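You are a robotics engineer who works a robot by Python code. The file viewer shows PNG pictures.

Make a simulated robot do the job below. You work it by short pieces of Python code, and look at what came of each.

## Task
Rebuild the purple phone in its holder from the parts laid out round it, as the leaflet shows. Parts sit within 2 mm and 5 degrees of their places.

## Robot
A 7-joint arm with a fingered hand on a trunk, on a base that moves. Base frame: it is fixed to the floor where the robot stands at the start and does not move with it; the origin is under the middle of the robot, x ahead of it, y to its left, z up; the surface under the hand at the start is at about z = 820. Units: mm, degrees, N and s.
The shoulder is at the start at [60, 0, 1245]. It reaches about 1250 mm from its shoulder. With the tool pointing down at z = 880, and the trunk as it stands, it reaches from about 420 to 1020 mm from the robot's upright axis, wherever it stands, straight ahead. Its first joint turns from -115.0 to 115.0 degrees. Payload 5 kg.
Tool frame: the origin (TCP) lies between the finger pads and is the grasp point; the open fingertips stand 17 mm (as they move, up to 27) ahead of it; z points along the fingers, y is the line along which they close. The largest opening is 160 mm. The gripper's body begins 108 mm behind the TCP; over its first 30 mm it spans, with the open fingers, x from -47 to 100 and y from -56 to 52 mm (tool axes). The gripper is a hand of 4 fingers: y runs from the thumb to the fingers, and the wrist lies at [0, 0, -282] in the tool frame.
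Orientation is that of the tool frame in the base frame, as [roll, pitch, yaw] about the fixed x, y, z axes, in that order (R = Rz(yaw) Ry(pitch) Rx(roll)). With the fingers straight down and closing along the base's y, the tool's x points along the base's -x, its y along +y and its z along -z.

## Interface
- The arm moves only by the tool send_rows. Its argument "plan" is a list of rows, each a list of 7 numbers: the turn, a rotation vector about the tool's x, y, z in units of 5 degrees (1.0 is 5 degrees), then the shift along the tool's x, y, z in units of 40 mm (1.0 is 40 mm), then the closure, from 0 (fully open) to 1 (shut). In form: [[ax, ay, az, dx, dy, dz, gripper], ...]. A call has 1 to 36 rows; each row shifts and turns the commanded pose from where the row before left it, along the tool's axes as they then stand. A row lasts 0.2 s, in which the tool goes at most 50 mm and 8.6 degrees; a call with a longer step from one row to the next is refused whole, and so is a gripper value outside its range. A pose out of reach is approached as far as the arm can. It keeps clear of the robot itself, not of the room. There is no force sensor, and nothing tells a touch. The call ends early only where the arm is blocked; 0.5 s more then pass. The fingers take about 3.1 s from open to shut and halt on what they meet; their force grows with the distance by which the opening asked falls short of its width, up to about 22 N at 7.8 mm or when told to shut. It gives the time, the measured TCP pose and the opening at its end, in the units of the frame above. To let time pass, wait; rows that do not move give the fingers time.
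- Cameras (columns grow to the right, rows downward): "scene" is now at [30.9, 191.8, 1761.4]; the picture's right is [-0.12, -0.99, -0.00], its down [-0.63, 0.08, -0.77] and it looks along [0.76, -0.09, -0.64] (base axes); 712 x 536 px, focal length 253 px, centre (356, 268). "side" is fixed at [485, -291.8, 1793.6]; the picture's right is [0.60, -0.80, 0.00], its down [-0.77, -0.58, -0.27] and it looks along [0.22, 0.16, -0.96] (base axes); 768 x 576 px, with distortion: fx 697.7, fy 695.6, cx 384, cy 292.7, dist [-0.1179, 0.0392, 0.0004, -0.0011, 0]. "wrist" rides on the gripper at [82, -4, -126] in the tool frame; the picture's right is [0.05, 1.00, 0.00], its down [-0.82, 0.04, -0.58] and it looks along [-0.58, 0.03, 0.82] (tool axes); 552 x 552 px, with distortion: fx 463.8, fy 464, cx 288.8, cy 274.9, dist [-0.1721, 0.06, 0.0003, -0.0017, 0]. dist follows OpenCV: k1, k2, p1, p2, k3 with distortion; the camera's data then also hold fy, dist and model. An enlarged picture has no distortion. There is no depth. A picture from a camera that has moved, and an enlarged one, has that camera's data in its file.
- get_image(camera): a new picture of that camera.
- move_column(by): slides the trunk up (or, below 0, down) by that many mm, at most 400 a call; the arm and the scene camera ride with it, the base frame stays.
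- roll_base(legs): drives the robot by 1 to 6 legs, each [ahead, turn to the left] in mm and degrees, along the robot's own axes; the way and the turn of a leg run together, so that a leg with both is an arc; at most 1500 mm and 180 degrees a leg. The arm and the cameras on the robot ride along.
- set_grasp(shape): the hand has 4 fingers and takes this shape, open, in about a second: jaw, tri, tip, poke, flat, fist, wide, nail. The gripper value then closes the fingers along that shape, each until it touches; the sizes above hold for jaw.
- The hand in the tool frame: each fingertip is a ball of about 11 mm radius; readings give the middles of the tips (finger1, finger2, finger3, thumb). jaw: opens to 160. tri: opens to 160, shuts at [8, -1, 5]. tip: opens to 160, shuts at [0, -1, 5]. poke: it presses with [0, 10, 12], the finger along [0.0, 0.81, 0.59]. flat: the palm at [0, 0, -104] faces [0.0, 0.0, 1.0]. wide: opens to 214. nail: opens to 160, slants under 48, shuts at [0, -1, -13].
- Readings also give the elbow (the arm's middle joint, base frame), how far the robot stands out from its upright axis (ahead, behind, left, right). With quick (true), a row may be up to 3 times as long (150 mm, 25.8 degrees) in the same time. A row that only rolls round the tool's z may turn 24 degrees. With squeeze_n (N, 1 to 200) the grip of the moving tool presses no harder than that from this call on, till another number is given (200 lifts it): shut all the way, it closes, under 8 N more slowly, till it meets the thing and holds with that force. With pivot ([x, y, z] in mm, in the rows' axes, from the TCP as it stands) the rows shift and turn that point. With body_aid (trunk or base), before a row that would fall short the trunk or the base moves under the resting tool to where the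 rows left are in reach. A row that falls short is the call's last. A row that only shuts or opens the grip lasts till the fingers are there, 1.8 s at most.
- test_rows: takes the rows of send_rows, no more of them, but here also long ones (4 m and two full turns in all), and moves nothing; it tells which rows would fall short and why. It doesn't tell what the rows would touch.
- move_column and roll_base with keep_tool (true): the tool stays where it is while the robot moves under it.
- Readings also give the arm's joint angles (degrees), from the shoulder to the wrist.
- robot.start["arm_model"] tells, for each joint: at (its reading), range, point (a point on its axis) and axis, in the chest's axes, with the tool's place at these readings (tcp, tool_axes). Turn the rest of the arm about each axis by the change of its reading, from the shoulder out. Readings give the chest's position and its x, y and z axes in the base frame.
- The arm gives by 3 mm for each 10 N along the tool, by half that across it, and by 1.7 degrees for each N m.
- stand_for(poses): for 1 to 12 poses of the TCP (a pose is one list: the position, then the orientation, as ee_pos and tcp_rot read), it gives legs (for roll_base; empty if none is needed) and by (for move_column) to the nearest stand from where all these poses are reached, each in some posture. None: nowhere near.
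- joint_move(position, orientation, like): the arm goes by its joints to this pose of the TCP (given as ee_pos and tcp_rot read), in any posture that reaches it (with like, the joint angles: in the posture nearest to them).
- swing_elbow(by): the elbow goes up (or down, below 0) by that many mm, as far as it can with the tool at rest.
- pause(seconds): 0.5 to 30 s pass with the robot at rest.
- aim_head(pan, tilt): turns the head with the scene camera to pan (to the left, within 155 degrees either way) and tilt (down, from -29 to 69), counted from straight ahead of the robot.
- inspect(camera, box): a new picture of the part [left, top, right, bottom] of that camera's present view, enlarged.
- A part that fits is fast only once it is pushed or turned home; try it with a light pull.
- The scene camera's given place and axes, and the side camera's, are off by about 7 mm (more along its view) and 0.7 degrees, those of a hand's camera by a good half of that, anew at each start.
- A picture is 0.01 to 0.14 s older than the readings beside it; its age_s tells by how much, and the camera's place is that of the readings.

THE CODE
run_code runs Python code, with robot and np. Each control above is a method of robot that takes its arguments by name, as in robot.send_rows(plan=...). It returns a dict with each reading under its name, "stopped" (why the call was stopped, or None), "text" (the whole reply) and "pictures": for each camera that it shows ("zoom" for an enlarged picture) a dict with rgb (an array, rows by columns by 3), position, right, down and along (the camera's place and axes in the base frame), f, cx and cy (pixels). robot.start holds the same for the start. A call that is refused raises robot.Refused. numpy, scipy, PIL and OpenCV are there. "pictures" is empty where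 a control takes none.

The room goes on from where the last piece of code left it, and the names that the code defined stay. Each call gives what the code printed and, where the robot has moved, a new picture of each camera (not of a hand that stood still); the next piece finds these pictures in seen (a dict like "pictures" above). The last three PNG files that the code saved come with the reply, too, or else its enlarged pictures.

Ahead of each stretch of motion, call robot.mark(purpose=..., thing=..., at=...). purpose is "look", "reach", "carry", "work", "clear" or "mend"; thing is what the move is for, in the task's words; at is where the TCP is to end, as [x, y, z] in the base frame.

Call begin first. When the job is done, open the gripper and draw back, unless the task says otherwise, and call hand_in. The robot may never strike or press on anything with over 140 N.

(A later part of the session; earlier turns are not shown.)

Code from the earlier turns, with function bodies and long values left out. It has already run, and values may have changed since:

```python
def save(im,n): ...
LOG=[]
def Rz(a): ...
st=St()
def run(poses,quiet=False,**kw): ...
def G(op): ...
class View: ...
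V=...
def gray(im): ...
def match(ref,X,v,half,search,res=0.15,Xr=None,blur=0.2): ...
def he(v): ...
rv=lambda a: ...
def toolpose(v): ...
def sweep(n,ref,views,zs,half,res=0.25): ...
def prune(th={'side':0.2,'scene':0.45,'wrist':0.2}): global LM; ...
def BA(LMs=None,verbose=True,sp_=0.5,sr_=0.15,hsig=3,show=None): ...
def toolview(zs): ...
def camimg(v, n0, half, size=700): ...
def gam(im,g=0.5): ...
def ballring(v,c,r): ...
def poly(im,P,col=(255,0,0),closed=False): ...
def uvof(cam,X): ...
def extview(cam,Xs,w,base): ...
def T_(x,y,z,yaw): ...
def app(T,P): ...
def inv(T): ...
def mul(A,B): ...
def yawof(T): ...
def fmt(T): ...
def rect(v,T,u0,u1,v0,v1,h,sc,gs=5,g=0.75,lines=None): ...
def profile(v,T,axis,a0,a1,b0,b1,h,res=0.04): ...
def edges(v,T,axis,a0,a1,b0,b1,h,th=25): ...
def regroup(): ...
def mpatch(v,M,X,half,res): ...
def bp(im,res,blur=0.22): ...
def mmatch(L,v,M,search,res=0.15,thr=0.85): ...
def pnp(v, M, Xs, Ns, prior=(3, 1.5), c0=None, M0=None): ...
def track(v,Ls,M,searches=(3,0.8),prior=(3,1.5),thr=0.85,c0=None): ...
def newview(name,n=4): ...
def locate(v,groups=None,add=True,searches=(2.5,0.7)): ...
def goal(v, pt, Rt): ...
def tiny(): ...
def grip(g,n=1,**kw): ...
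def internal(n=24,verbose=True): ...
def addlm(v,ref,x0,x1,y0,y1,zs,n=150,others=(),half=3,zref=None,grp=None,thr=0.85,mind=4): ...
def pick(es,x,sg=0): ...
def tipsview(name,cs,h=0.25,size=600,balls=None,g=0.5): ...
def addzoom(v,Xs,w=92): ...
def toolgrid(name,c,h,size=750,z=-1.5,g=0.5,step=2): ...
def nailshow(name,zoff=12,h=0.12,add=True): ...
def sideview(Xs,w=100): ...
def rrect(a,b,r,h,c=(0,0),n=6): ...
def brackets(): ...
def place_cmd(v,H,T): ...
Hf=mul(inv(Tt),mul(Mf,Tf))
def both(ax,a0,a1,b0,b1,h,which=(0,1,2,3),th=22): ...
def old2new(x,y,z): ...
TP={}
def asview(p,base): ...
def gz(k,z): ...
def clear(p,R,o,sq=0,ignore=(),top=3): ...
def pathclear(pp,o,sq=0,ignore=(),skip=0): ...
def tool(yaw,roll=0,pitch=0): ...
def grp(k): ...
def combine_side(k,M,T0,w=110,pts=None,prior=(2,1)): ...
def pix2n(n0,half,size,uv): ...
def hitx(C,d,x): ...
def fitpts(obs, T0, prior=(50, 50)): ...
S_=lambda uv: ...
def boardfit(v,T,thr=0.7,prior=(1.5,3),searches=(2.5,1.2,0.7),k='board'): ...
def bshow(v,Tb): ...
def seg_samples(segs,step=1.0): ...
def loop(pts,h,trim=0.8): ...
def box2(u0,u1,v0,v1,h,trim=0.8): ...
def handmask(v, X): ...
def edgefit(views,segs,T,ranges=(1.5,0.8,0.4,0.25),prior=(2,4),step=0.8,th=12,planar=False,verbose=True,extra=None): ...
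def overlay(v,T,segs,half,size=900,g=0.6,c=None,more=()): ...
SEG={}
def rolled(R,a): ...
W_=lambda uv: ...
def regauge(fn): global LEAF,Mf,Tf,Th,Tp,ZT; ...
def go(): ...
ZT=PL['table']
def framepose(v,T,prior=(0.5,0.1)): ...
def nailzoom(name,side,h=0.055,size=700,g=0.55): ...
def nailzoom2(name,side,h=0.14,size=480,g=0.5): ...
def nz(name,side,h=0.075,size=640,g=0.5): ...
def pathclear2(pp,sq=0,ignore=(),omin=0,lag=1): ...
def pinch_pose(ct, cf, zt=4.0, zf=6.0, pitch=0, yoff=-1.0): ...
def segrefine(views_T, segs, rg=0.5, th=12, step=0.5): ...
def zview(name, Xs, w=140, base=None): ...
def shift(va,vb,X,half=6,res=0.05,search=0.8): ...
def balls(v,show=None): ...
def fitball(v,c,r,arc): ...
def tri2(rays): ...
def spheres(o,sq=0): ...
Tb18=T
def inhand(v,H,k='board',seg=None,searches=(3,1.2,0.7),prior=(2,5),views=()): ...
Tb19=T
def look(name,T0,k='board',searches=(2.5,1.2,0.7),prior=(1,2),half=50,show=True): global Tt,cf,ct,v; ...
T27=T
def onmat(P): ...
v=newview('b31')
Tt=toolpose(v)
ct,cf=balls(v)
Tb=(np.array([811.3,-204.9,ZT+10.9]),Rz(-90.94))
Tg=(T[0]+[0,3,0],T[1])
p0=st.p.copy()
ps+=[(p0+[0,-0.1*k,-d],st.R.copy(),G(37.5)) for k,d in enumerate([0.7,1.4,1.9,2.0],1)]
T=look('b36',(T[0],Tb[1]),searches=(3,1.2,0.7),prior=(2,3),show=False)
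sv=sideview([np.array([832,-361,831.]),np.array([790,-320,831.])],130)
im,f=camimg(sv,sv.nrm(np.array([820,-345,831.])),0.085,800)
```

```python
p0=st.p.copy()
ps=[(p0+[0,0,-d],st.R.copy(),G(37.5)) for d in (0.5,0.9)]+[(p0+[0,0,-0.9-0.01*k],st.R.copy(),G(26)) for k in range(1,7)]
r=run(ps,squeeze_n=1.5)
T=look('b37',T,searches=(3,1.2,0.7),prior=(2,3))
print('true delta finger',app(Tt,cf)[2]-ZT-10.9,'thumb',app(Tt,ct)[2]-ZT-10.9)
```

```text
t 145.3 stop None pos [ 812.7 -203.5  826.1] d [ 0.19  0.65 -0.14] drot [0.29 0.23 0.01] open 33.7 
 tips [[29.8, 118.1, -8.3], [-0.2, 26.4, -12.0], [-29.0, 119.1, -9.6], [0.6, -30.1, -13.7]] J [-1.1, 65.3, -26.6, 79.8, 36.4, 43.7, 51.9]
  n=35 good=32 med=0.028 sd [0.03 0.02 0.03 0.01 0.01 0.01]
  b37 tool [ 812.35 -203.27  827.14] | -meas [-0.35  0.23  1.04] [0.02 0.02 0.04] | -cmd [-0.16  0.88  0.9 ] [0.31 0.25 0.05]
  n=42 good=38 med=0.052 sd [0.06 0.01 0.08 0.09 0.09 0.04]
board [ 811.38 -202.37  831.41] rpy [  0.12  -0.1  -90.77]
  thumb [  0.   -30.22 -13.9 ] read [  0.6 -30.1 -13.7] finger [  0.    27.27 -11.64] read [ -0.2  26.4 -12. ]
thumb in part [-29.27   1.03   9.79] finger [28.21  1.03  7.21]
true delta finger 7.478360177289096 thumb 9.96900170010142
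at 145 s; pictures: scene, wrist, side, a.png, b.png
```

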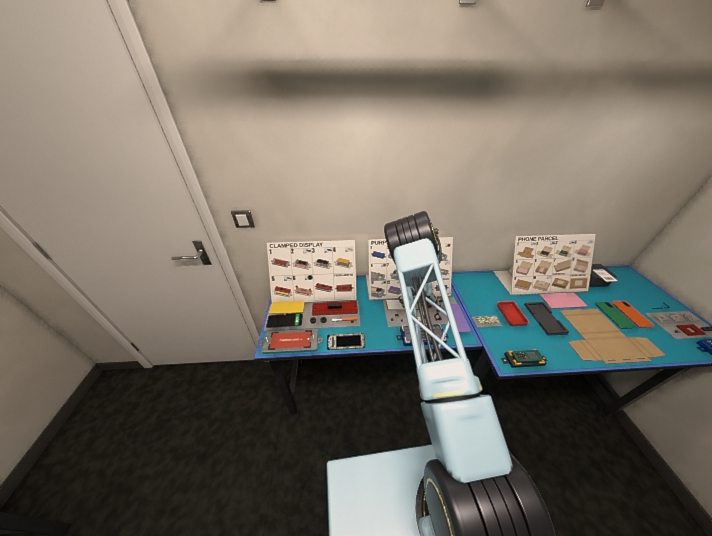

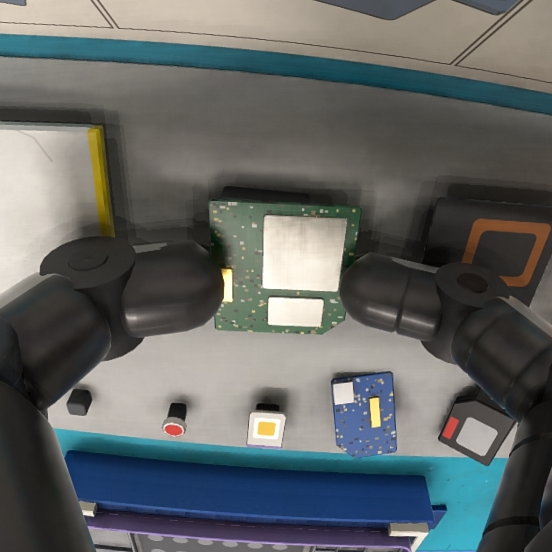

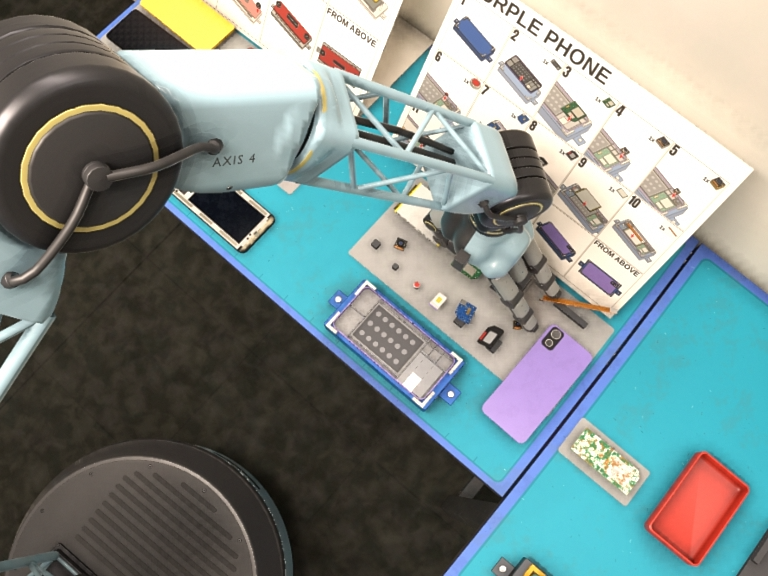

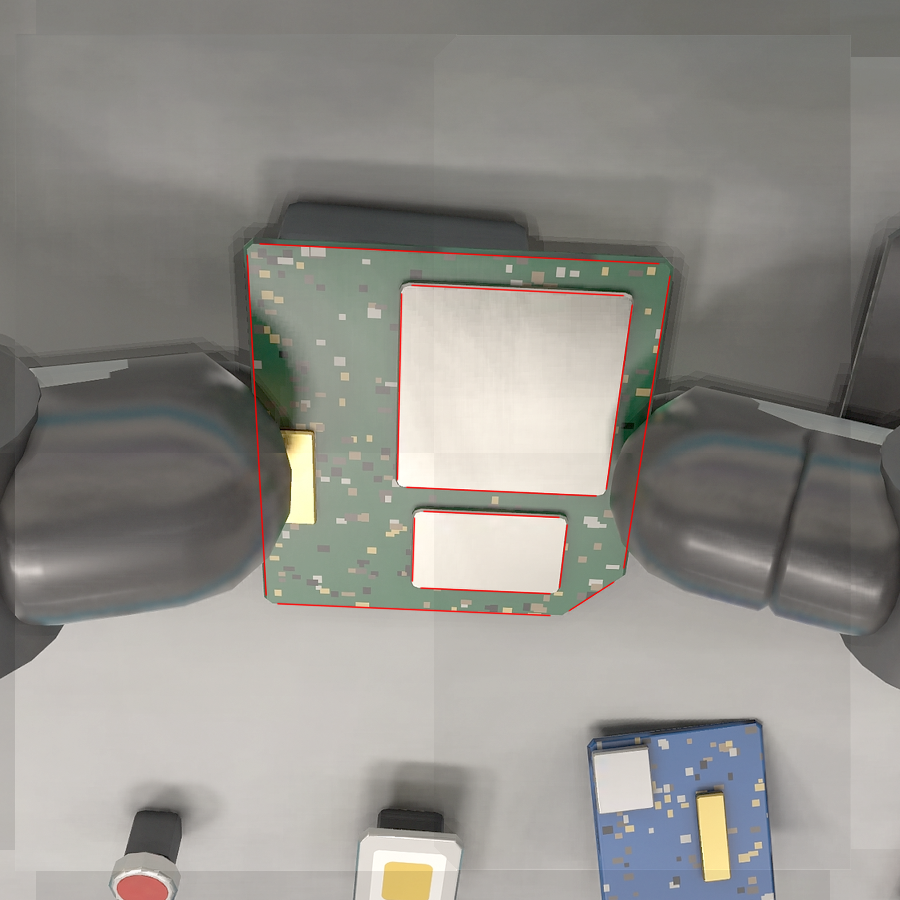

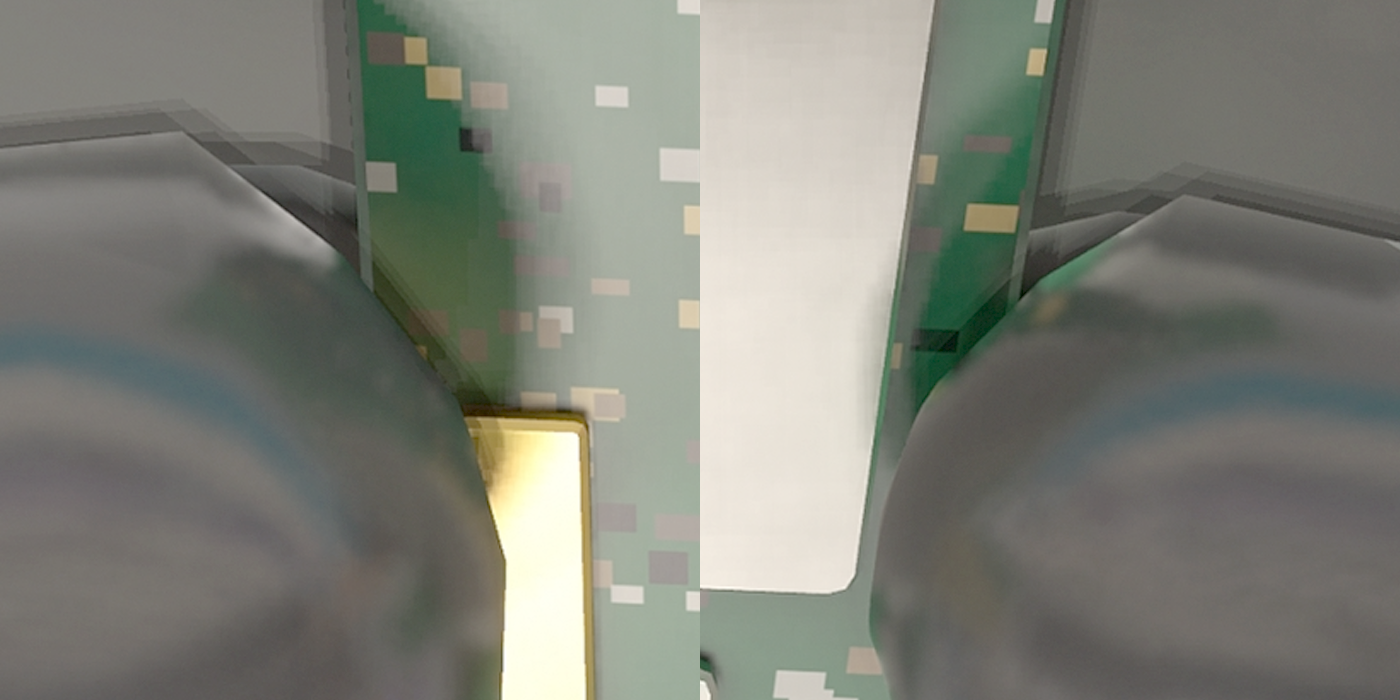

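```python
robot.mark(purpose='carry',thing='main board',at=[812.1,-203.2,ZT+14])
p0=st.p.copy()
dz=np.cumsum([0.6,0.5]+[0.3]*14+[0.4,0.5,0.6,0.7,0.7])
r=run([(p0+[0,0,d],st.R.copy(),G(26)) for d in dz],squeeze_n=1.5)
T=look('b38',(T[0]+[0,0,4],T[1]),searches=(4,2.5,1.2,0.7),prior=(3,3))
```

```text
t 150.0 stop None pos [ 813.3 -203.5  833.8] d [ 0.79  0.65 -0.64] drot [0.19 0.23 0.01] open 26.7 
 tips [[30.3, 123.5, -12.2], [-0.2, 22.5, -12.0], [-29.9, 124.1, -14.3], [0.4, -26.2, -14.2]] J [-1.3, 64.8, -26.8, 80.0, 36.2, 44.0, 52.1]
  n=36 good=34 med=0.028 sd [0.03 0.02 0.03 0.01 0.01 0.01]
  b38 tool [ 812.59 -203.81  833.62] | -meas [-0.71 -0.31 -0.18] [0.02 0.06 0.  ] | -cmd [ 0.08  0.34 -0.82] [0.22 0.29 0.01]
  n=32 good=24 med=0.065 sd [0.06 0.01 0.09 0.13 0.12 0.06]
board [ 811.75 -198.79  833.82] rpy [ -0.14  -8.78 -90.64]
  thumb [  0.   -26.78 -13.78] read [  0.4 -26.2 -14.2] finger [  0.    23.49 -11.87] read [ -0.2  22.5 -12. ]
thumb in part [-19.4    0.97  16.8 ] finger [29.97  0.84  7.13]
at 150 s; pictures: scene, wrist, side, a.png, b.png
```

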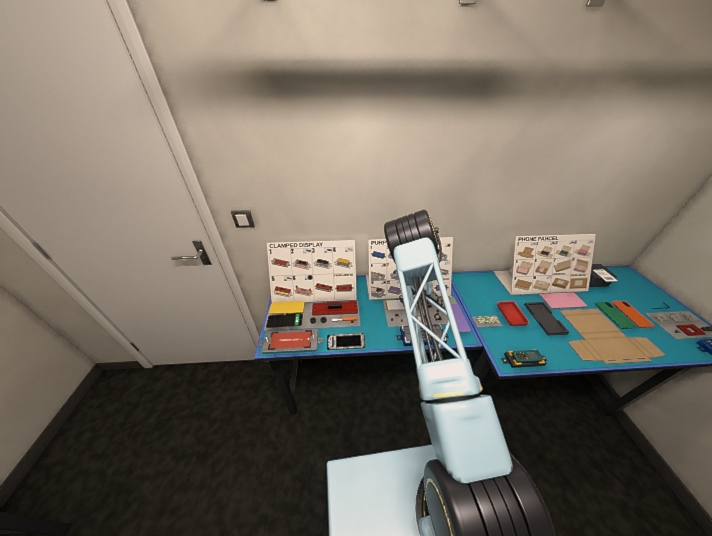

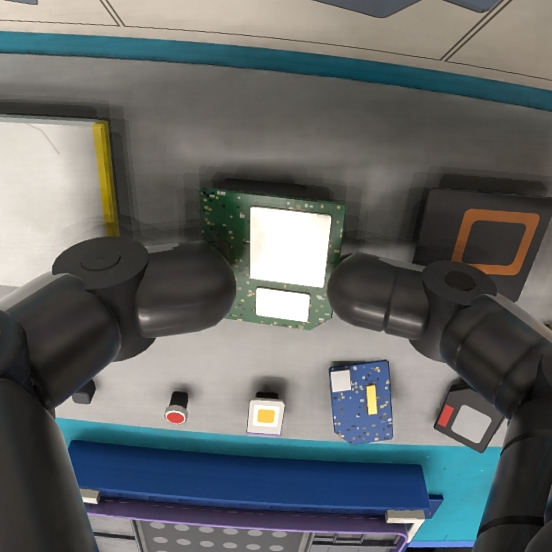

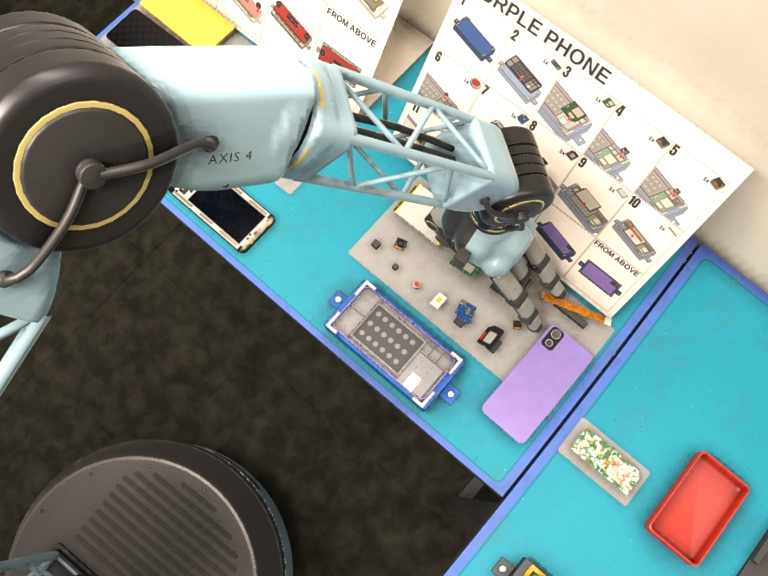

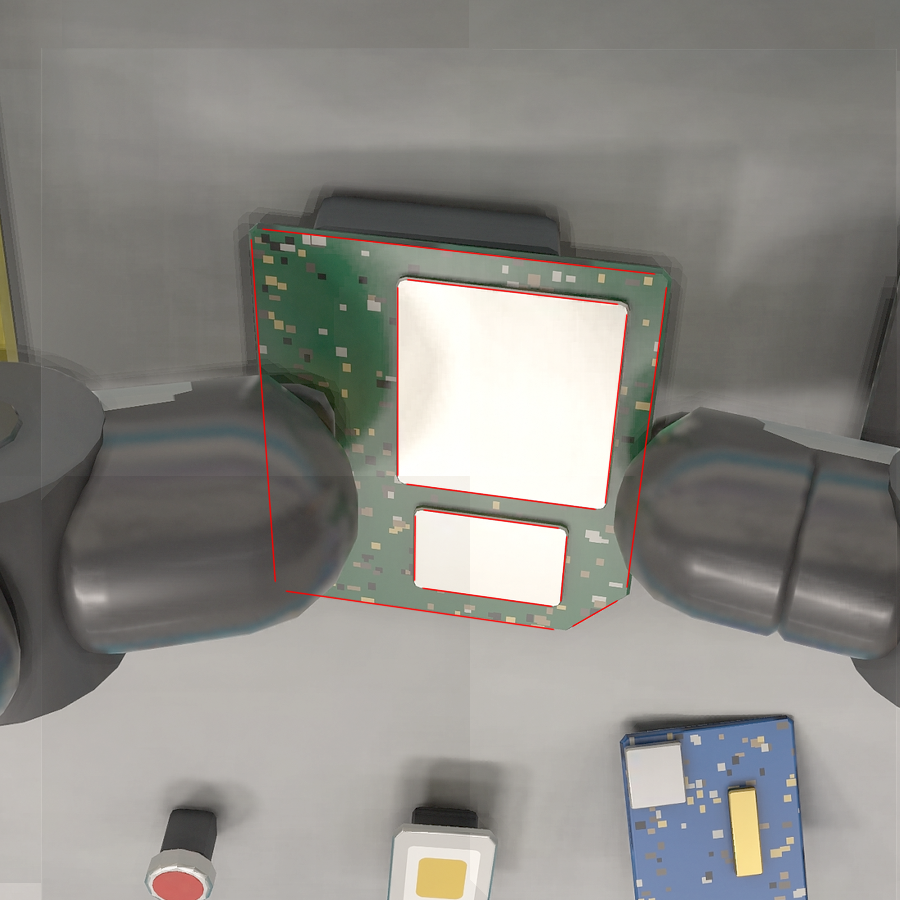

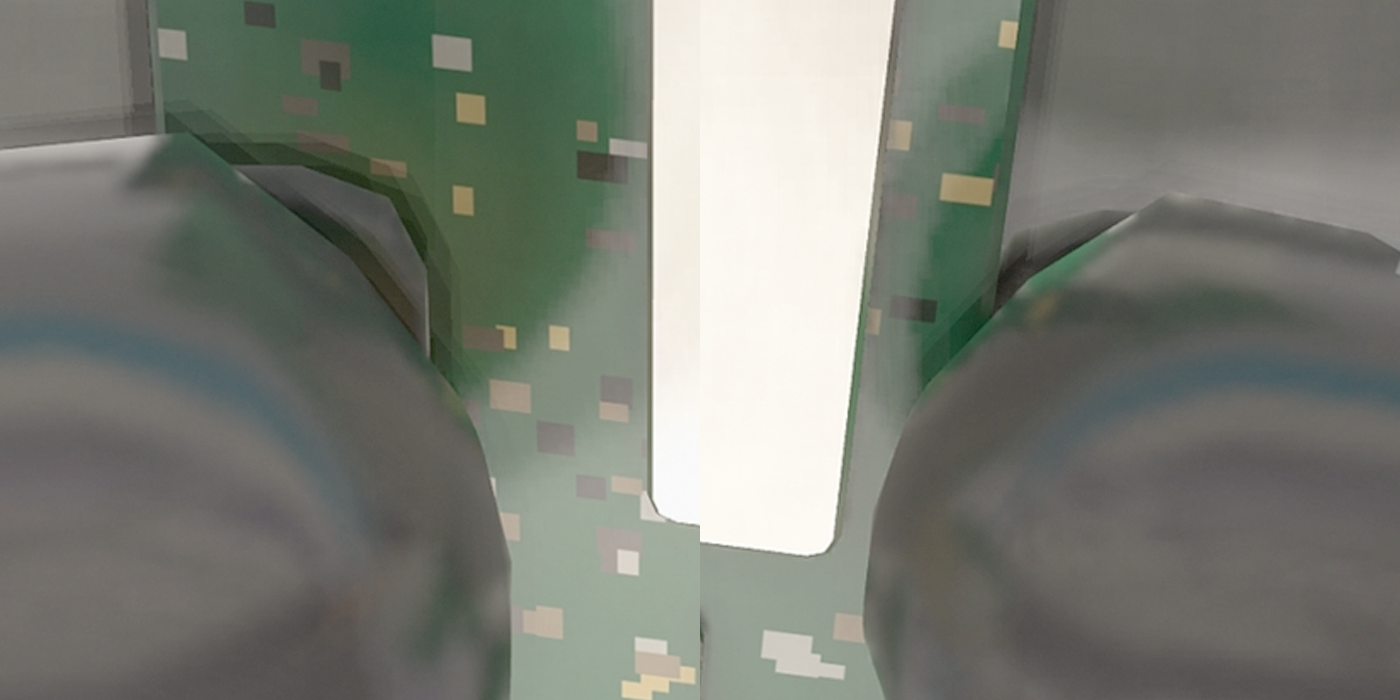

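```python
for a,b in SEG['board']: print(np.round(a,2),np.round(b,2))
def edgezoom(name,T,pts,h=0.03,size=450):
    v=V[name];return np.hstack([gam(camimg(v,v.nrm(app(T,np.array(p,float))),h,size)[0],0.7) for p in pts])
T34=(np.array([811.07,-204.94,831.54]),Rz(-91.18))
v=V['b38'];addzoom(v,[app(T,np.array([-6.,-8,0])),app(T,np.array([-6.,19,0]))])
save(np.vstack([edgezoom('b38',T,[(-5,-7,0),(-5,19,0),(17,19,0),(12,-20,0)]),edgezoom('b34',T34,[(-5,-7,0),(-5,19,0),(17,19,0),(12,-20,0)])]),'a.png')
```

```text
[-20.05 -24.3   -0.15] [ 13.3  -24.3   -0.15]
[ 15.52 -23.38  -0.15] [ 20.43 -18.42  -0.15]
[ 21.35 -16.2   -0.15] [21.35 22.8  -0.15]
[20.05 24.1  -0.15] [-20.05  24.1   -0.15]
[-21.35  22.8   -0.15] [-21.35 -23.    -0.15]
[-4.72 -4.8   0.9 ] [16.78 -4.8   0.9 ]
[17.78 -3.8   0.9 ] [17.78 19.85  0.9 ]
[16.78 20.85  0.9 ] [-4.72 20.85  0.9 ]
[-5.72 19.85  0.9 ] [-5.72 -3.8   0.9 ]
[ -2.67 -19.8    0.9 ] [ 12.88 -19.8    0.9 ]
[ 13.88 -18.8    0.9 ] [13.88 -9.12  0.9 ]
[12.88 -8.12  0.9 ] [-2.67 -8.12  0.9 ]
[-3.67 -9.12  0.9 ] [ -3.67 -18.8    0.9 ]
at 150 s; pictures: a.png
```

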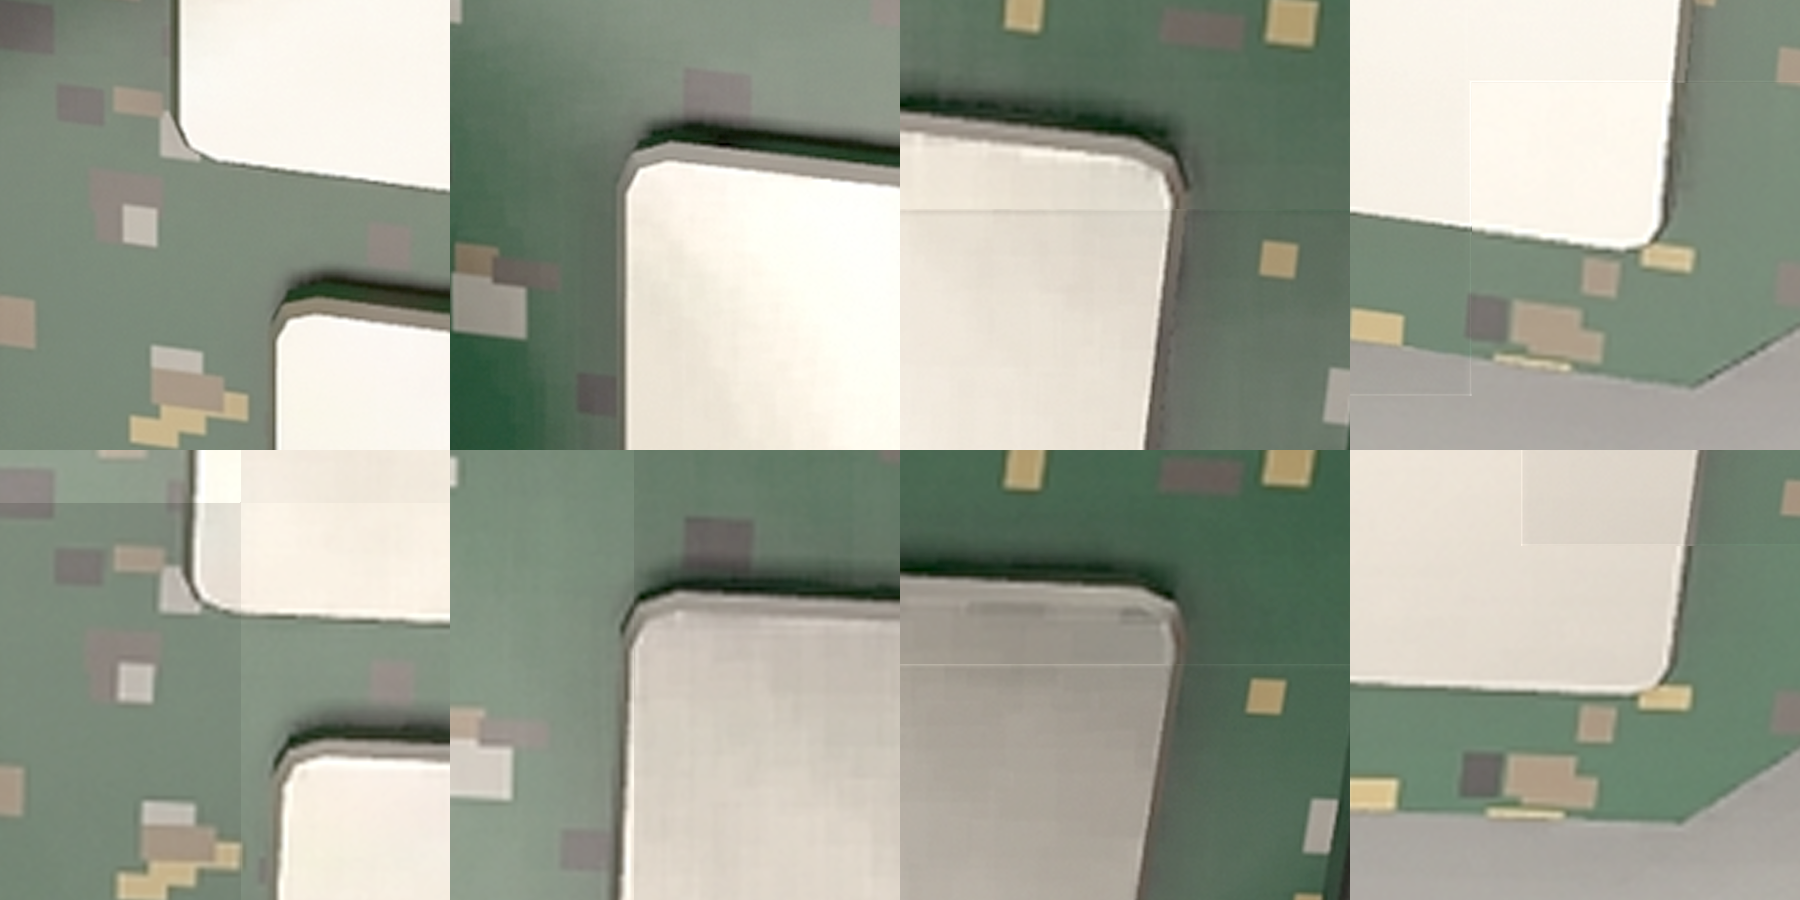

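```python
print(list(V.keys()))
for nm in ['b17','b18','b19','b20']:
    if nm in V:
        v_=V[nm];print(nm,np.round(toolpose(v_)[0],2),v_.info['opening'])
for p,R,g,r_ in LOG[-42:]:
    print(r_['t'],np.round(p,1),'ask %.1f'%(160*(1-g)),'open',r_['opening'],r_['fingertips'][1],r_['fingertips'][3],r_['fingertips'][0])
print(fmt(Tb18),fmt(Tb19))
```

```text
['side', 'sc0', 'w0', 'w1', 'w2', 'w3', 'w4', 'w5', 'w6', 'w7', 'w8', 'w9', 'w10', 'w11', 'n1', 'n2', 'n3', 'n4', 'n5', 'n6', 'n7', 'n8', 'n9', 'n10', 'n11', 'b1', 'b2', 'b3', 'b4', 'b5', 'b6', 'b7', 'b8', 'b9', 'b10', 'b11', 'b12', 'b13', 'b14', 'b15', 'b16', 'b17', 'b18', 'b19', 'b20', 'b21', 'b22', 'b23', 'b24', 'b25', 'b26', 'b27', 'b28', 'b29', 'b30', 'b31', 'b32', 'b33', 'b34', 'b35', 'b36', 'b37', 'b38']
b17 [ 824.96 -192.82  857.4 ] 51.5
b18 [ 824.99 -194.92  843.79] 51.5
b19 [ 823.62 -193.85  851.38] 37.0
b20 [ 828.52 -231.72  846.92] 26.3
47.0 [ 644.9 -188.1  859.7] ask 0.0 open 58.0 [0.0, 38.4, -3.6] [-0.5, -42.3, -6.4] [30.3, 95.8, 4.5]
48.3 [ 644.9 -188.1  860.9] ask 0.0 open 57.4 [-0.5, 39.7, -3.3] [-0.5, -42.3, -6.4] [29.8, 111.3, -4.9]
49.4 [ 644.9 -188.1  861.2] ask 63.0 open 61.8 [0.4, 41.5, -0.4] [0.0, -41.2, -4.3] [29.8, 111.3, -4.9]
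54.2 [ 819.2 -203.   843.8] ask 37.5 open 38.8 [0.0, 30.0, -11.7] [-0.1, -31.5, -13.9] [29.5, 124.3, -14.3]
55.3 [ 818.9 -203.1  828.1] ask 37.5 open 38.9 [0.0, 30.0, -11.7] [-0.1, -31.5, -13.9] [29.5, 124.3, -14.3]
58.3 [ 818.9 -203.5  843.6] ask 0.0 open 24.1 [-0.3, 21.4, -11.7] [-0.3, -24.2, -14.4] [29.6, 120.0, -10.5]
60.5 [ 819.2 -199.7  836.3] ask 0.0 open 0.0 [0.5, 6.6, -11.8] [-0.3, -12.7, -12.5] [30.1, 110.5, -4.0]
61.5 [ 819.6 -193.7  835.7] ask 0.0 open 0.0 [0.5, 6.6, -11.8] [-0.3, -12.7, -12.5] [30.7, 111.8, -3.9]
63.0 [ 820.  -188.7  848.7] ask 0.0 open 0.0 [0.5, 6.6, -11.8] [-0.1, -12.9, -14.4] [30.7, 111.8, -3.9]
65.2 [ 832.3 -204.7  829.1] ask 38.5 open 38.0 [0.4, 28.9, -11.8] [0.1, -32.0, -14.0] [29.2, 124.1, -14.0]
66.0 [ 832.4 -204.   826.7] ask 38.5 open 38.0 [0.4, 28.9, -11.8] [0.1, -32.0, -14.0] [29.2, 124.1, -14.0]
67.5 [ 832.4 -204.   825.9] ask 0.0 open 32.9 [-0.4, 25.6, -12.3] [0.1, -30.2, -14.8] [30.8, 109.0, -2.9]
68.6 [ 832.4 -204.   845.9] ask 0.0 open 25.8 [-0.2, 20.7, -13.3] [0.3, -25.1, -15.1] [30.3, 100.1, 2.1]
70.6 [ 824.2 -231.   864. ] ask 0.0 open 0.0 [-1.0, 6.8, -12.5] [-0.1, -10.9, -13.9] [30.3, 112.5, -4.4]
74.4 [ 822.2 -239.   857.8] ask 46.0 open 48.6 [0.0, 32.5, 6.0] [0.5, -38.2, 3.9] [29.6, 124.2, -15.3]
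78.1 [ 810.9 -226.4  850.4] ask 46.0 open 44.7 [0.0, 32.5, 6.0] [-0.7, -33.9, 4.4] [30.3, 125.3, -15.6]
79.5 [ 810.9 -222.9  850.6] ask 46.0 open 44.7 [0.0, 32.5, 6.0] [-0.7, -33.9, 4.4] [30.3, 125.3, -15.6]
80.4 [ 810.9 -218.9  850.7] ask 46.0 open 43.7 [0.0, 32.5, 6.0] [-0.7, -33.9, 4.4] [30.3, 125.3, -15.6]
84.9 [ 824.8 -193.5  858.2] ask 52.5 open 51.5 [0.2, 37.8, 5.7] [0.3, -38.6, 3.9] [30.3, 125.3, -15.6]
86.1 [ 824.3 -194.8  843.7] ask 52.5 open 51.5 [0.2, 37.8, 5.7] [0.3, -38.6, 3.9] [30.3, 125.3, -15.6]
87.2 [ 824.3 -194.8  843.7] ask 0.0 open 45.7 [-0.6, 33.2, 6.1] [-0.7, -36.3, 3.5] [30.5, 119.4, -10.9]
88.3 [ 823.3 -194.6  851.7] ask 0.0 open 37.0 [0.0, 27.7, 6.9] [-0.3, -31.7, 3.9] [30.2, 122.2, -13.0]
90.9 [ 827.9 -231.3  847.4] ask 26.0 open 26.3 [0.1, 22.4, 6.3] [0.1, -25.9, 4.5] [30.3, 125.0, -15.8]
92.7 [ 828.4 -224.4  841. ] ask 26.0 open 24.9 [0.1, 22.4, 6.3] [0.1, -25.9, 4.5] [30.3, 125.0, -15.8]
93.8 [ 828.5 -222.4  844.2] ask 26.0 open 26.1 [0.0, 23.6, 5.8] [0.1, -25.9, 4.5] [30.3, 125.0, -15.8]
95.6 [ 834.  -233.7  846.4] ask 26.0 open 25.1 [0.0, 22.7, 6.4] [0.1, -25.9, 4.5] [30.3, 125.0, -15.8]
98.0 [ 835.  -230.4  848.6] ask 26.0 open 25.1 [0.0, 22.7, 6.4] [0.1, -25.9, 4.5] [30.3, 125.0, -15.8]
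101.9 [ 821.5 -203.4  860.3] ask 26.0 open 25.1 [0.0, 22.7, 6.4] [0.1, -25.9, 4.5] [30.3, 125.0, -15.8]
110.5 [ 821.5 -203.4  835.8] ask 38.5 open 39.5 [0.7, 30.4, -12.4] [-0.7, -32.2, -14.5] [30.4, 120.5, -9.3]
111.6 [ 822.  -203.   827.9] ask 38.5 open 39.5 [0.7, 30.4, -12.4] [-0.7, -32.2, -14.5] [30.4, 120.5, -9.3]
113.8 [ 822.  -203.   827.9] ask 32.0 open 34.5 [0.9, 26.2, -12.5] [0.8, -30.0, -14.3] [29.5, 120.3, -10.5]
115.4 [ 822.  -203.   831.9] ask 32.0 open 32.4 [0.1, 26.6, -12.0] [0.0, -29.5, -14.0] [29.3, 124.3, -15.4]
119.7 [ 628.8 -243.2  860.9] ask 32.0 open 32.1 [0.1, 26.6, -12.0] [0.0, -29.5, -14.0] [29.3, 124.3, -15.4]
120.6 [ 634.8 -243.2  882.9] ask 32.0 open 32.1 [0.1, 26.6, -12.0] [0.0, -29.5, -14.0] [29.3, 124.3, -15.4]
125.4 [ 768.5 -242.8  850. ] ask 4.0 open 4.4 [-0.3, 7.2, 4.7] [0.2, -13.9, 2.9] [30.1, 119.8, -10.6]
128.1 [ 779.1 -231.6  843.3] ask 4.0 open 4.4 [-0.3, 11.9, 6.2] [-0.5, -14.3, 3.4] [29.5, 125.0, -15.9]
132.3 [ 812.  -203.   864.3] ask 4.0 open 3.8 [-0.3, 11.9, 6.2] [-0.5, -14.3, 3.4] [29.5, 125.0, -15.9]
137.3 [ 812.5 -203.4  831.2] ask 40.5 open 40.3 [0.9, 31.2, -11.5] [-0.1, -33.1, -13.9] [30.2, 122.8, -12.9]
140.2 [ 812.5 -203.7  829.2] ask 26.0 open 29.3 [0.3, 24.5, -12.1] [-0.3, -28.8, -13.2] [29.6, 117.0, -8.0]
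143.1 [ 812.5 -204.1  827.2] ask 37.5 open 36.4 [0.2, 27.5, -11.9] [0.0, -31.9, -14.1] [29.9, 114.3, -7.1]
145.3 [ 812.5 -204.1  826.2] ask 26.0 open 33.7 [-0.2, 26.4, -12.0] [0.6, -30.1, -13.7] [29.8, 118.1, -8.3]
150.0 [ 812.5 -204.1  834.4] ask 26.0 open 26.7 [-0.2, 22.5, -12.0] [0.4, -26.2, -14.2] [30.3, 123.5, -12.2]
[ 820.7  -210.07  831.59] rpy [  -3.09   20.51 -103.42] [ 818.3  -210.41  831.34] rpy [  -2.38   15.86 -104.93]
at 150 s; pictures: none, as the robot has not moved
```

```python
for nm in ['b24','b25','b26','b27','b28']:
    v_=V[nm];print(nm,np.round(toolpose(v_)[0],2),v_.info['opening'])
print(fmt(T27))
ims=[]
for nm,T0 in [('b26',(T27[0]-[0,0,2.5],Rz(yawof(T27)))),('b27',T27)]:
    v_=V[nm];Tt_=toolpose(v_);Tq=boardfit(v_,T0,prior=(2,3),thr=0.6);ct_,cf_=balls(v_);print(nm,fmt(Tq))
    print('thumb in part',np.round(app(inv(Tq),app(Tt_,ct_)),2),'finger',np.round(app(inv(Tq),app(Tt_,cf_)),2))
    tv=toolview(v_.zs);ims.append(gam(np.hstack([camimg(tv,tv.nrm(c_),0.075,700)[0] for c_ in (ct_+[2,7,11],cf_+[2,-5,9])]),0.55))
save(np.vstack(ims),'a.png')
```

```text
b24 [ 835.65 -229.98  847.48] 25.1
b25 [ 821.75 -203.02  835.36] 39.5
b26 [ 822.26 -202.91  827.61] 39.5
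b27 [ 822.19 -202.7   827.69] 34.5
b28 [ 821.31 -203.18  831.14] 32.4
[ 821.68 -201.64  831.39] rpy [   0.     -0.08 -106.8 ]
  n=44 good=37 med=0.044 sd [0.06 0.02 0.08 0.09 0.09 0.04]
  thumb [  0.   -32.42 -13.79] read [ -0.7 -32.2 -14.5] finger [  0.    30.52 -11.57] read [  0.7  30.4 -12.4]
b26 [ 821.43 -202.51  831.28] rpy [  -0.63    0.36 -106.78]
thumb in part [-32.3    0.68   9.99] finger [30.64  0.96  8.03]
  n=43 good=35 med=0.059 sd [0.06 0.02 0.09 0.09 0.1  0.04]
  thumb [  0.   -30.63 -13.28] read [  0.8 -30.  -14.3] finger [  0.    27.67 -11.47] read [  0.9  26.2 -12.5]
b27 [ 821.69 -201.64  831.38] rpy [  -0.01   -0.04 -106.79]
thumb in part [-29.73   0.65   9.68] finger [28.57  0.94  7.7 ]
at 150 s; pictures: a.png
```

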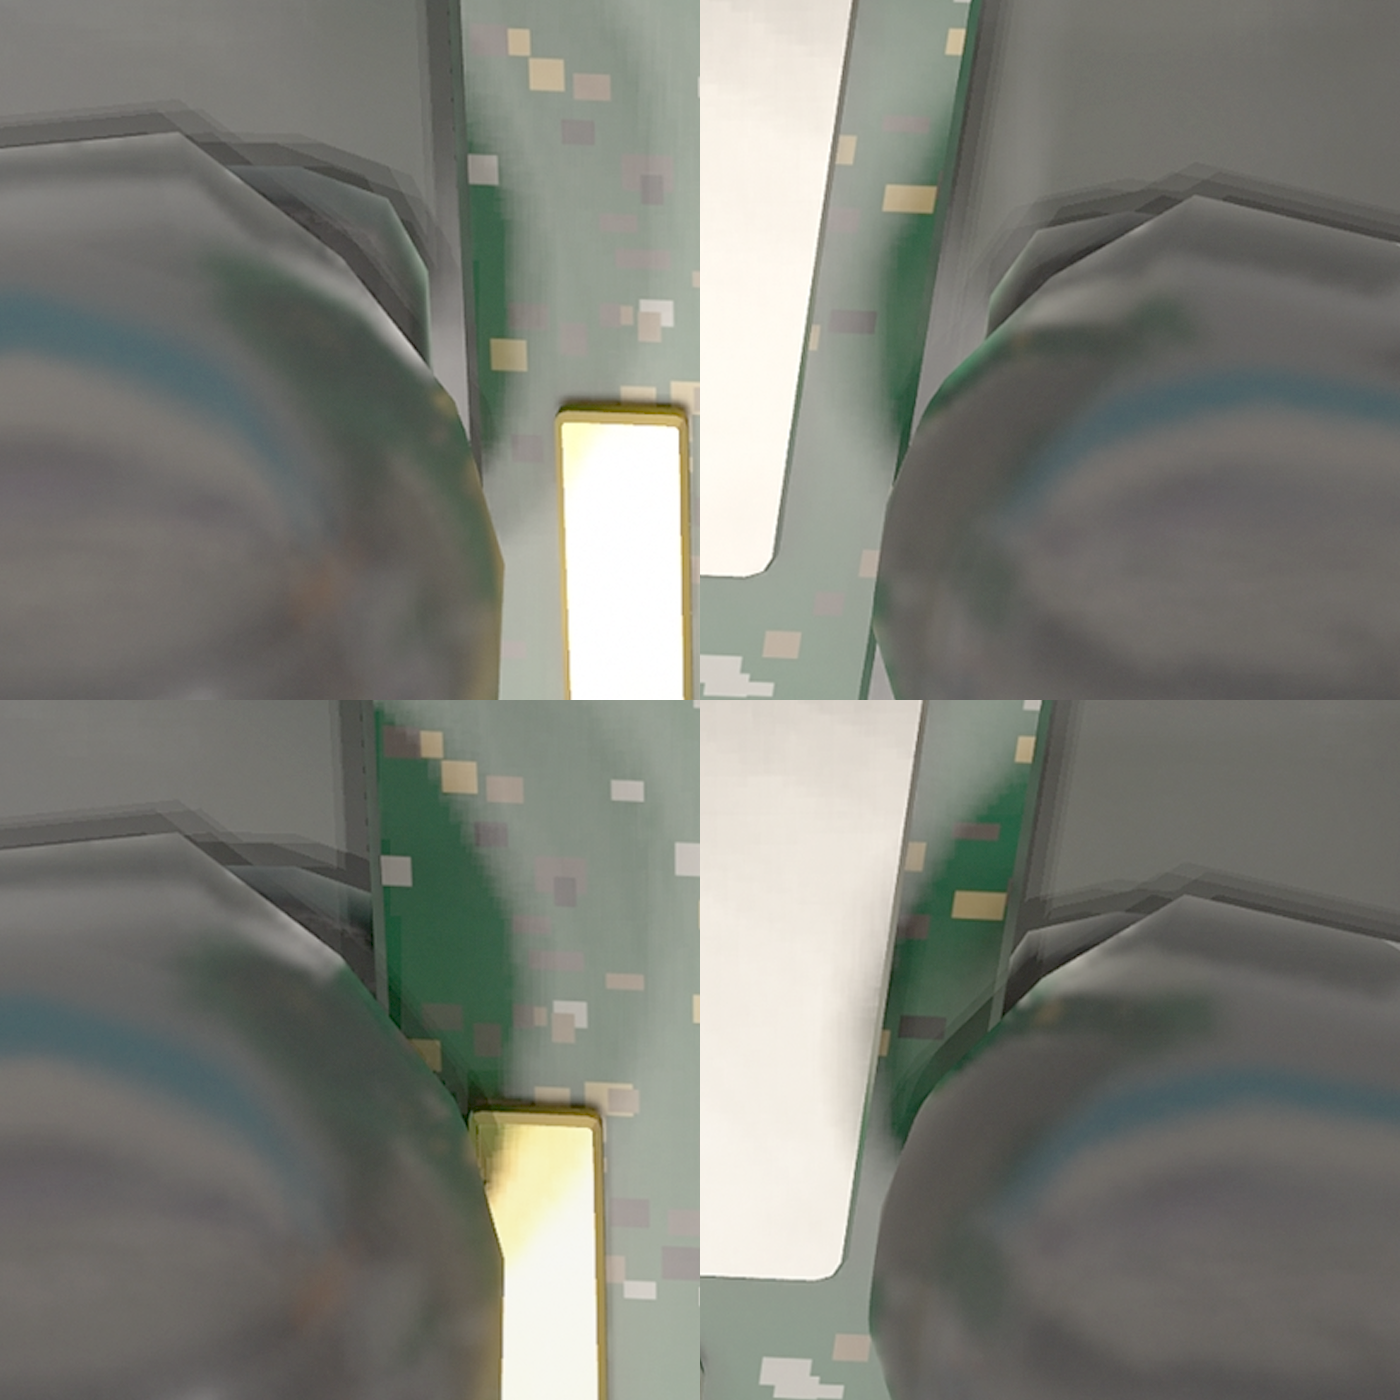

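```python
ims=[]
for nm,T0 in [('b28',(T27[0]+[-0.8,-0.3,2.0],T27[1])),('b38',T)]:
    v_=V[nm];Tt_=toolpose(v_);Tq=boardfit(v_,T0,prior=(2,3),thr=0.6);ct_,cf_=balls(v_);print(nm,fmt(Tq))
    print('thumb in part',np.round(app(inv(Tq),app(Tt_,ct_)),2),'finger',np.round(app(inv(Tq),app(Tt_,cf_)),2))
    print('edges in tool',np.round(app(mul(inv(Tt_),Tq),np.array([[-21.6,0.8,0],[21.6,0.8,0]]))-[ct_,cf_],2))
    tv=toolview(v_.zs);ims.append(gam(np.hstack([camimg(tv,tv.nrm(c_),0.075,700)[0] for c_ in (ct_+[2,7,11],cf_+[2,-5,9])]),0.55))
save(np.vstack(ims),'a.png')
```

```text
n=38 good=30 med=0.047 sd [0.07 0.03 0.1  0.1  0.1  0.04]
  thumb [  0.   -29.16 -13.83] read [  0.  -29.5 -14. ] finger [  0.    26.82 -11.56] read [  0.1  26.6 -12. ]
b28 [ 820.6 -202.7  834.2] rpy [  -0.01    1.07 -106.7 ]
thumb in part [-29.09   0.74  10.24] finger [26.92  0.92  8.99]
edges in tool [[ 0.05  7.3  10.37]
 [-0.09 -5.48  8.89]]
  n=32 good=24 med=0.056 sd [0.06 0.01 0.09 0.13 0.12 0.06]
  thumb [  0.   -26.78 -13.77] read [  0.4 -26.2 -14.2] finger [  0.    23.49 -11.83] read [ -0.2  22.5 -12. ]
b38 [ 811.77 -198.79  833.84] rpy [ -0.11  -8.8  -90.65]
thumb in part [-19.39   0.96  16.77] finger [29.96  0.84  7.06]
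edges in tool [[-0.14  0.42 16.91]
 [-0.05 -7.16  8.27]]
at 150 s; pictures: a.png
```

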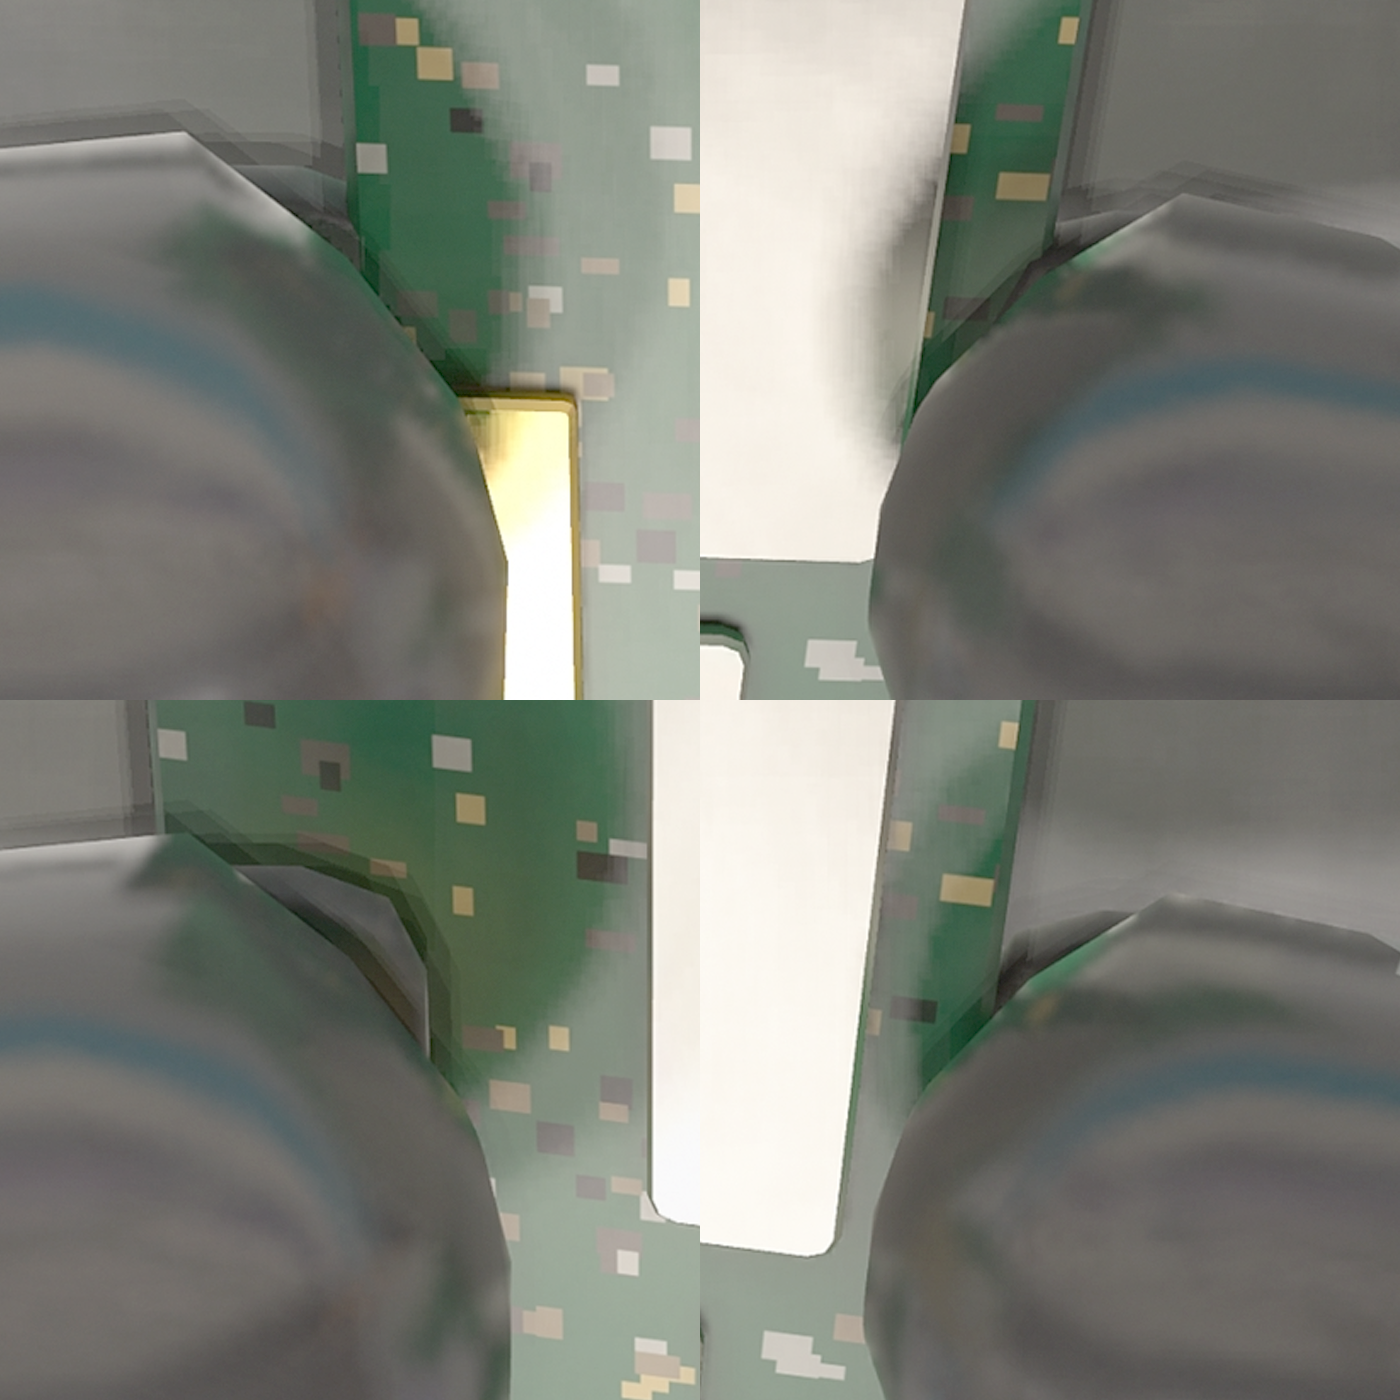

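```python
for p,R,g,r_ in LOG[:-42]:
    print(r_['t'],np.round(p,1),'ask %.1f'%(160*(1-g)),'open',r_['opening'],r_['fingertips'][1],r_['fingertips'][3])
print(fmt(Hf))
for i in range(1,12):
    v_=V['n%d'%i];Tt_=toolpose(v_)
    print('n%d'%i,np.round(v_.info['cmd'][0],1),v_.info['opening'])
    if i>=3:
        try:
            Tq=framepose(v_,mul(Tt_,Hf),prior=(2,2));print('   in tool',fmt(mul(inv(Tt_),Tq)))
        except Exception as e: print(e)
```

```text
3.3 [ 610. -220.  985.] ask 160.0 open 160.1 [-0.2, 90.3, 5.5] [-0.3, -91.7, 4.1]
5.8 [680.   2. 890.] ask 110.0 open 112.3 [0.7, 65.8, 6.4] [0.0, -68.3, 4.2]
7.5 [693.9   1.5 843.3] ask 82.0 open 77.7 [0.0, 48.7, 6.0] [0.5, -51.1, 3.6]
8.2 [693.9   1.5 839.8] ask 82.0 open 81.4 [0.4, 50.9, 6.3] [0.3, -52.9, 4.8]
9.9 [693.9   1.5 840.6] ask 0.0 open 63.9 [-1.1, 42.4, 6.2] [-0.5, -43.4, 4.6]
11.5 [693.9   1.7 835.4] ask 84.0 open 83.4 [0.3, 51.6, 6.5] [0.2, -55.2, 4.4]
13.0 [694.1   2.1 835.7] ask 0.0 open 71.7 [0.1, 41.9, 7.0] [-0.9, -53.0, 4.4]
18.4 [ 646.1 -186.5  878.4] ask 0.0 open 0.1 [-0.2, 10.0, 6.5] [0.1, -8.1, 2.7]
23.0 [694.6   0.6 838.3] ask 85.0 open 84.9 [-0.1, 53.8, 6.1] [-0.2, -54.9, 4.0]
24.3 [694.6   0.4 837.4] ask 0.0 open 72.9 [0.3, 45.5, 7.0] [0.6, -51.4, 4.9]
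25.2 [694.6   0.4 843.4] ask 0.0 open 65.2 [-0.8, 43.2, 8.2] [-0.8, -46.2, 4.8]
27.6 [675.   0. 872.] ask 84.0 open 84.0 [-0.3, 51.7, 7.0] [-0.2, -54.7, 4.8]
32.0 [675.   0. 872.] ask 38.0 open 38.3 [0.4, 29.1, -12.3] [-0.2, -31.7, -14.3]
33.5 [675.   0. 872.] ask 72.0 open 71.5 [-0.1, 47.3, 5.8] [-0.5, -48.3, 4.3]
34.8 [675.   0. 872.] ask 58.0 open 60.4 [-0.5, 35.6, -3.1] [0.1, -40.6, -4.2]
36.3 [696.8  -0.2 844.3] ask 62.0 open 61.5 [0.2, 40.8, -0.6] [-0.2, -43.1, -3.0]
37.4 [696.8  -0.7 839.8] ask 58.5 open 57.8 [-0.2, 40.1, -4.0] [0.5, -41.6, -5.8]
38.3 [696.8  -0.7 835.6] ask 58.5 open 57.8 [-0.2, 40.1, -4.0] [0.5, -41.6, -5.8]
39.0 [696.8  -0.7 835.6] ask 0.0 open 57.1 [0.0, 40.8, -2.8] [0.4, -40.7, -7.6]
39.9 [696.8  -0.7 841.6] ask 0.0 open 57.9 [0.0, 38.4, -3.6] [-0.5, -40.6, -7.5]
45.2 [ 644.7 -188.   870.8] ask 0.0 open 58.0 [0.0, 38.4, -3.6] [-0.5, -40.6, -7.5]
46.2 [ 644.6 -188.4  865.7] ask 0.0 open 58.0 [0.0, 38.4, -3.6] [-0.5, -40.6, -7.5]
[ 2.08 -1.53 15.17] rpy [179.96  -0.04 179.91]
n1 [675.   0. 872.] 38.3
n2 [675.   0. 872.] 71.5
n3 [675.   0. 872.] 60.4
too few 1
   in tool [ 1.46 -2.16 15.37] rpy [-179.71   -0.53  179.47]
n4 [696.8  -0.2 844.3] 61.5
too few 0
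   in tool [ 2.08 -1.53 15.17] rpy [179.96  -0.04 179.91]
n5 [696.8  -0.7 839.8] 57.8
  n=54 good=52 med=0.020 sd [0.02 0.01 0.04 0.06 0.04 0.01]
   in tool [ 2.35 -1.84 18.77] rpy [-179.88    0.04  179.99]
n6 [696.8  -0.7 835.6] 57.8
  n=56 good=52 med=0.016 sd [0.02 0.01 0.04 0.06 0.03 0.01]
   in tool [ 2.12 -1.63 15.89] rpy [-179.83    0.02  179.91]
n7 [696.8  -0.7 835.6] 57.1
  n=55 good=52 med=0.013 sd [0.02 0.01 0.04 0.06 0.03 0.01]
   in tool [ 2.09 -0.35 14.29] rpy [178.32  -0.02 179.93]
n8 [696.8  -0.7 841.6] 57.9
  n=56 good=51 med=0.016 sd [0.02 0.01 0.04 0.06 0.03 0.01]
   in tool [ 2.09 -2.   15.56] rpy [179.92  -0.1  179.91]
n9 [ 644.7 -188.   870.8] 58.0
  n=56 good=52 med=0.018 sd [0.01 0.02 0.04 0.04 0.06 0.01]
   in tool [ 2.1  -1.93 15.56] rpy [179.89  -0.13 179.91]
n10 [ 644.6 -188.4  865.7] 58.0
  n=55 good=51 med=0.016 sd [0.01 0.02 0.04 0.04 0.06 0.01]
   in tool [ 2.1  -1.93 15.55] rpy [179.83  -0.17 179.91]
n11 [ 644.9 -188.1  859.7] 58.0
  n=55 good=52 med=0.018 sd [0.01 0.02 0.04 0.04 0.06 0.01]
   in tool [ 2.09 -2.   15.28] rpy [179.98  -0.09 179.9 ]
at 150 s; pictures: none, as the robot has not moved
```

```python
sv=sideview([np.array([842,-371,831.]),np.array([790,-320,831.])],130)
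im,f=camimg(sv,sv.nrm(np.array([825,-355,831.])),0.085,1000)
for x in range(780,881,20): poly(im,f(np.array([[x,-290,ZT+1.4],[x,-430,ZT+1.4]])),(0,0,255))
for y in range(-300,-431,-20): poly(im,f(np.array([[780,y,ZT+1.4],[880,y,ZT+1.4]])),(0,0,255))
save(gam(im,0.8),'a.png')
z=robot.inspect(camera='scene',box=[410,290,470,345])
save(z['pictures']['zoom']['rgb'],'b.png')
```

```text
at 150 s; pictures: a.png, b.png
```

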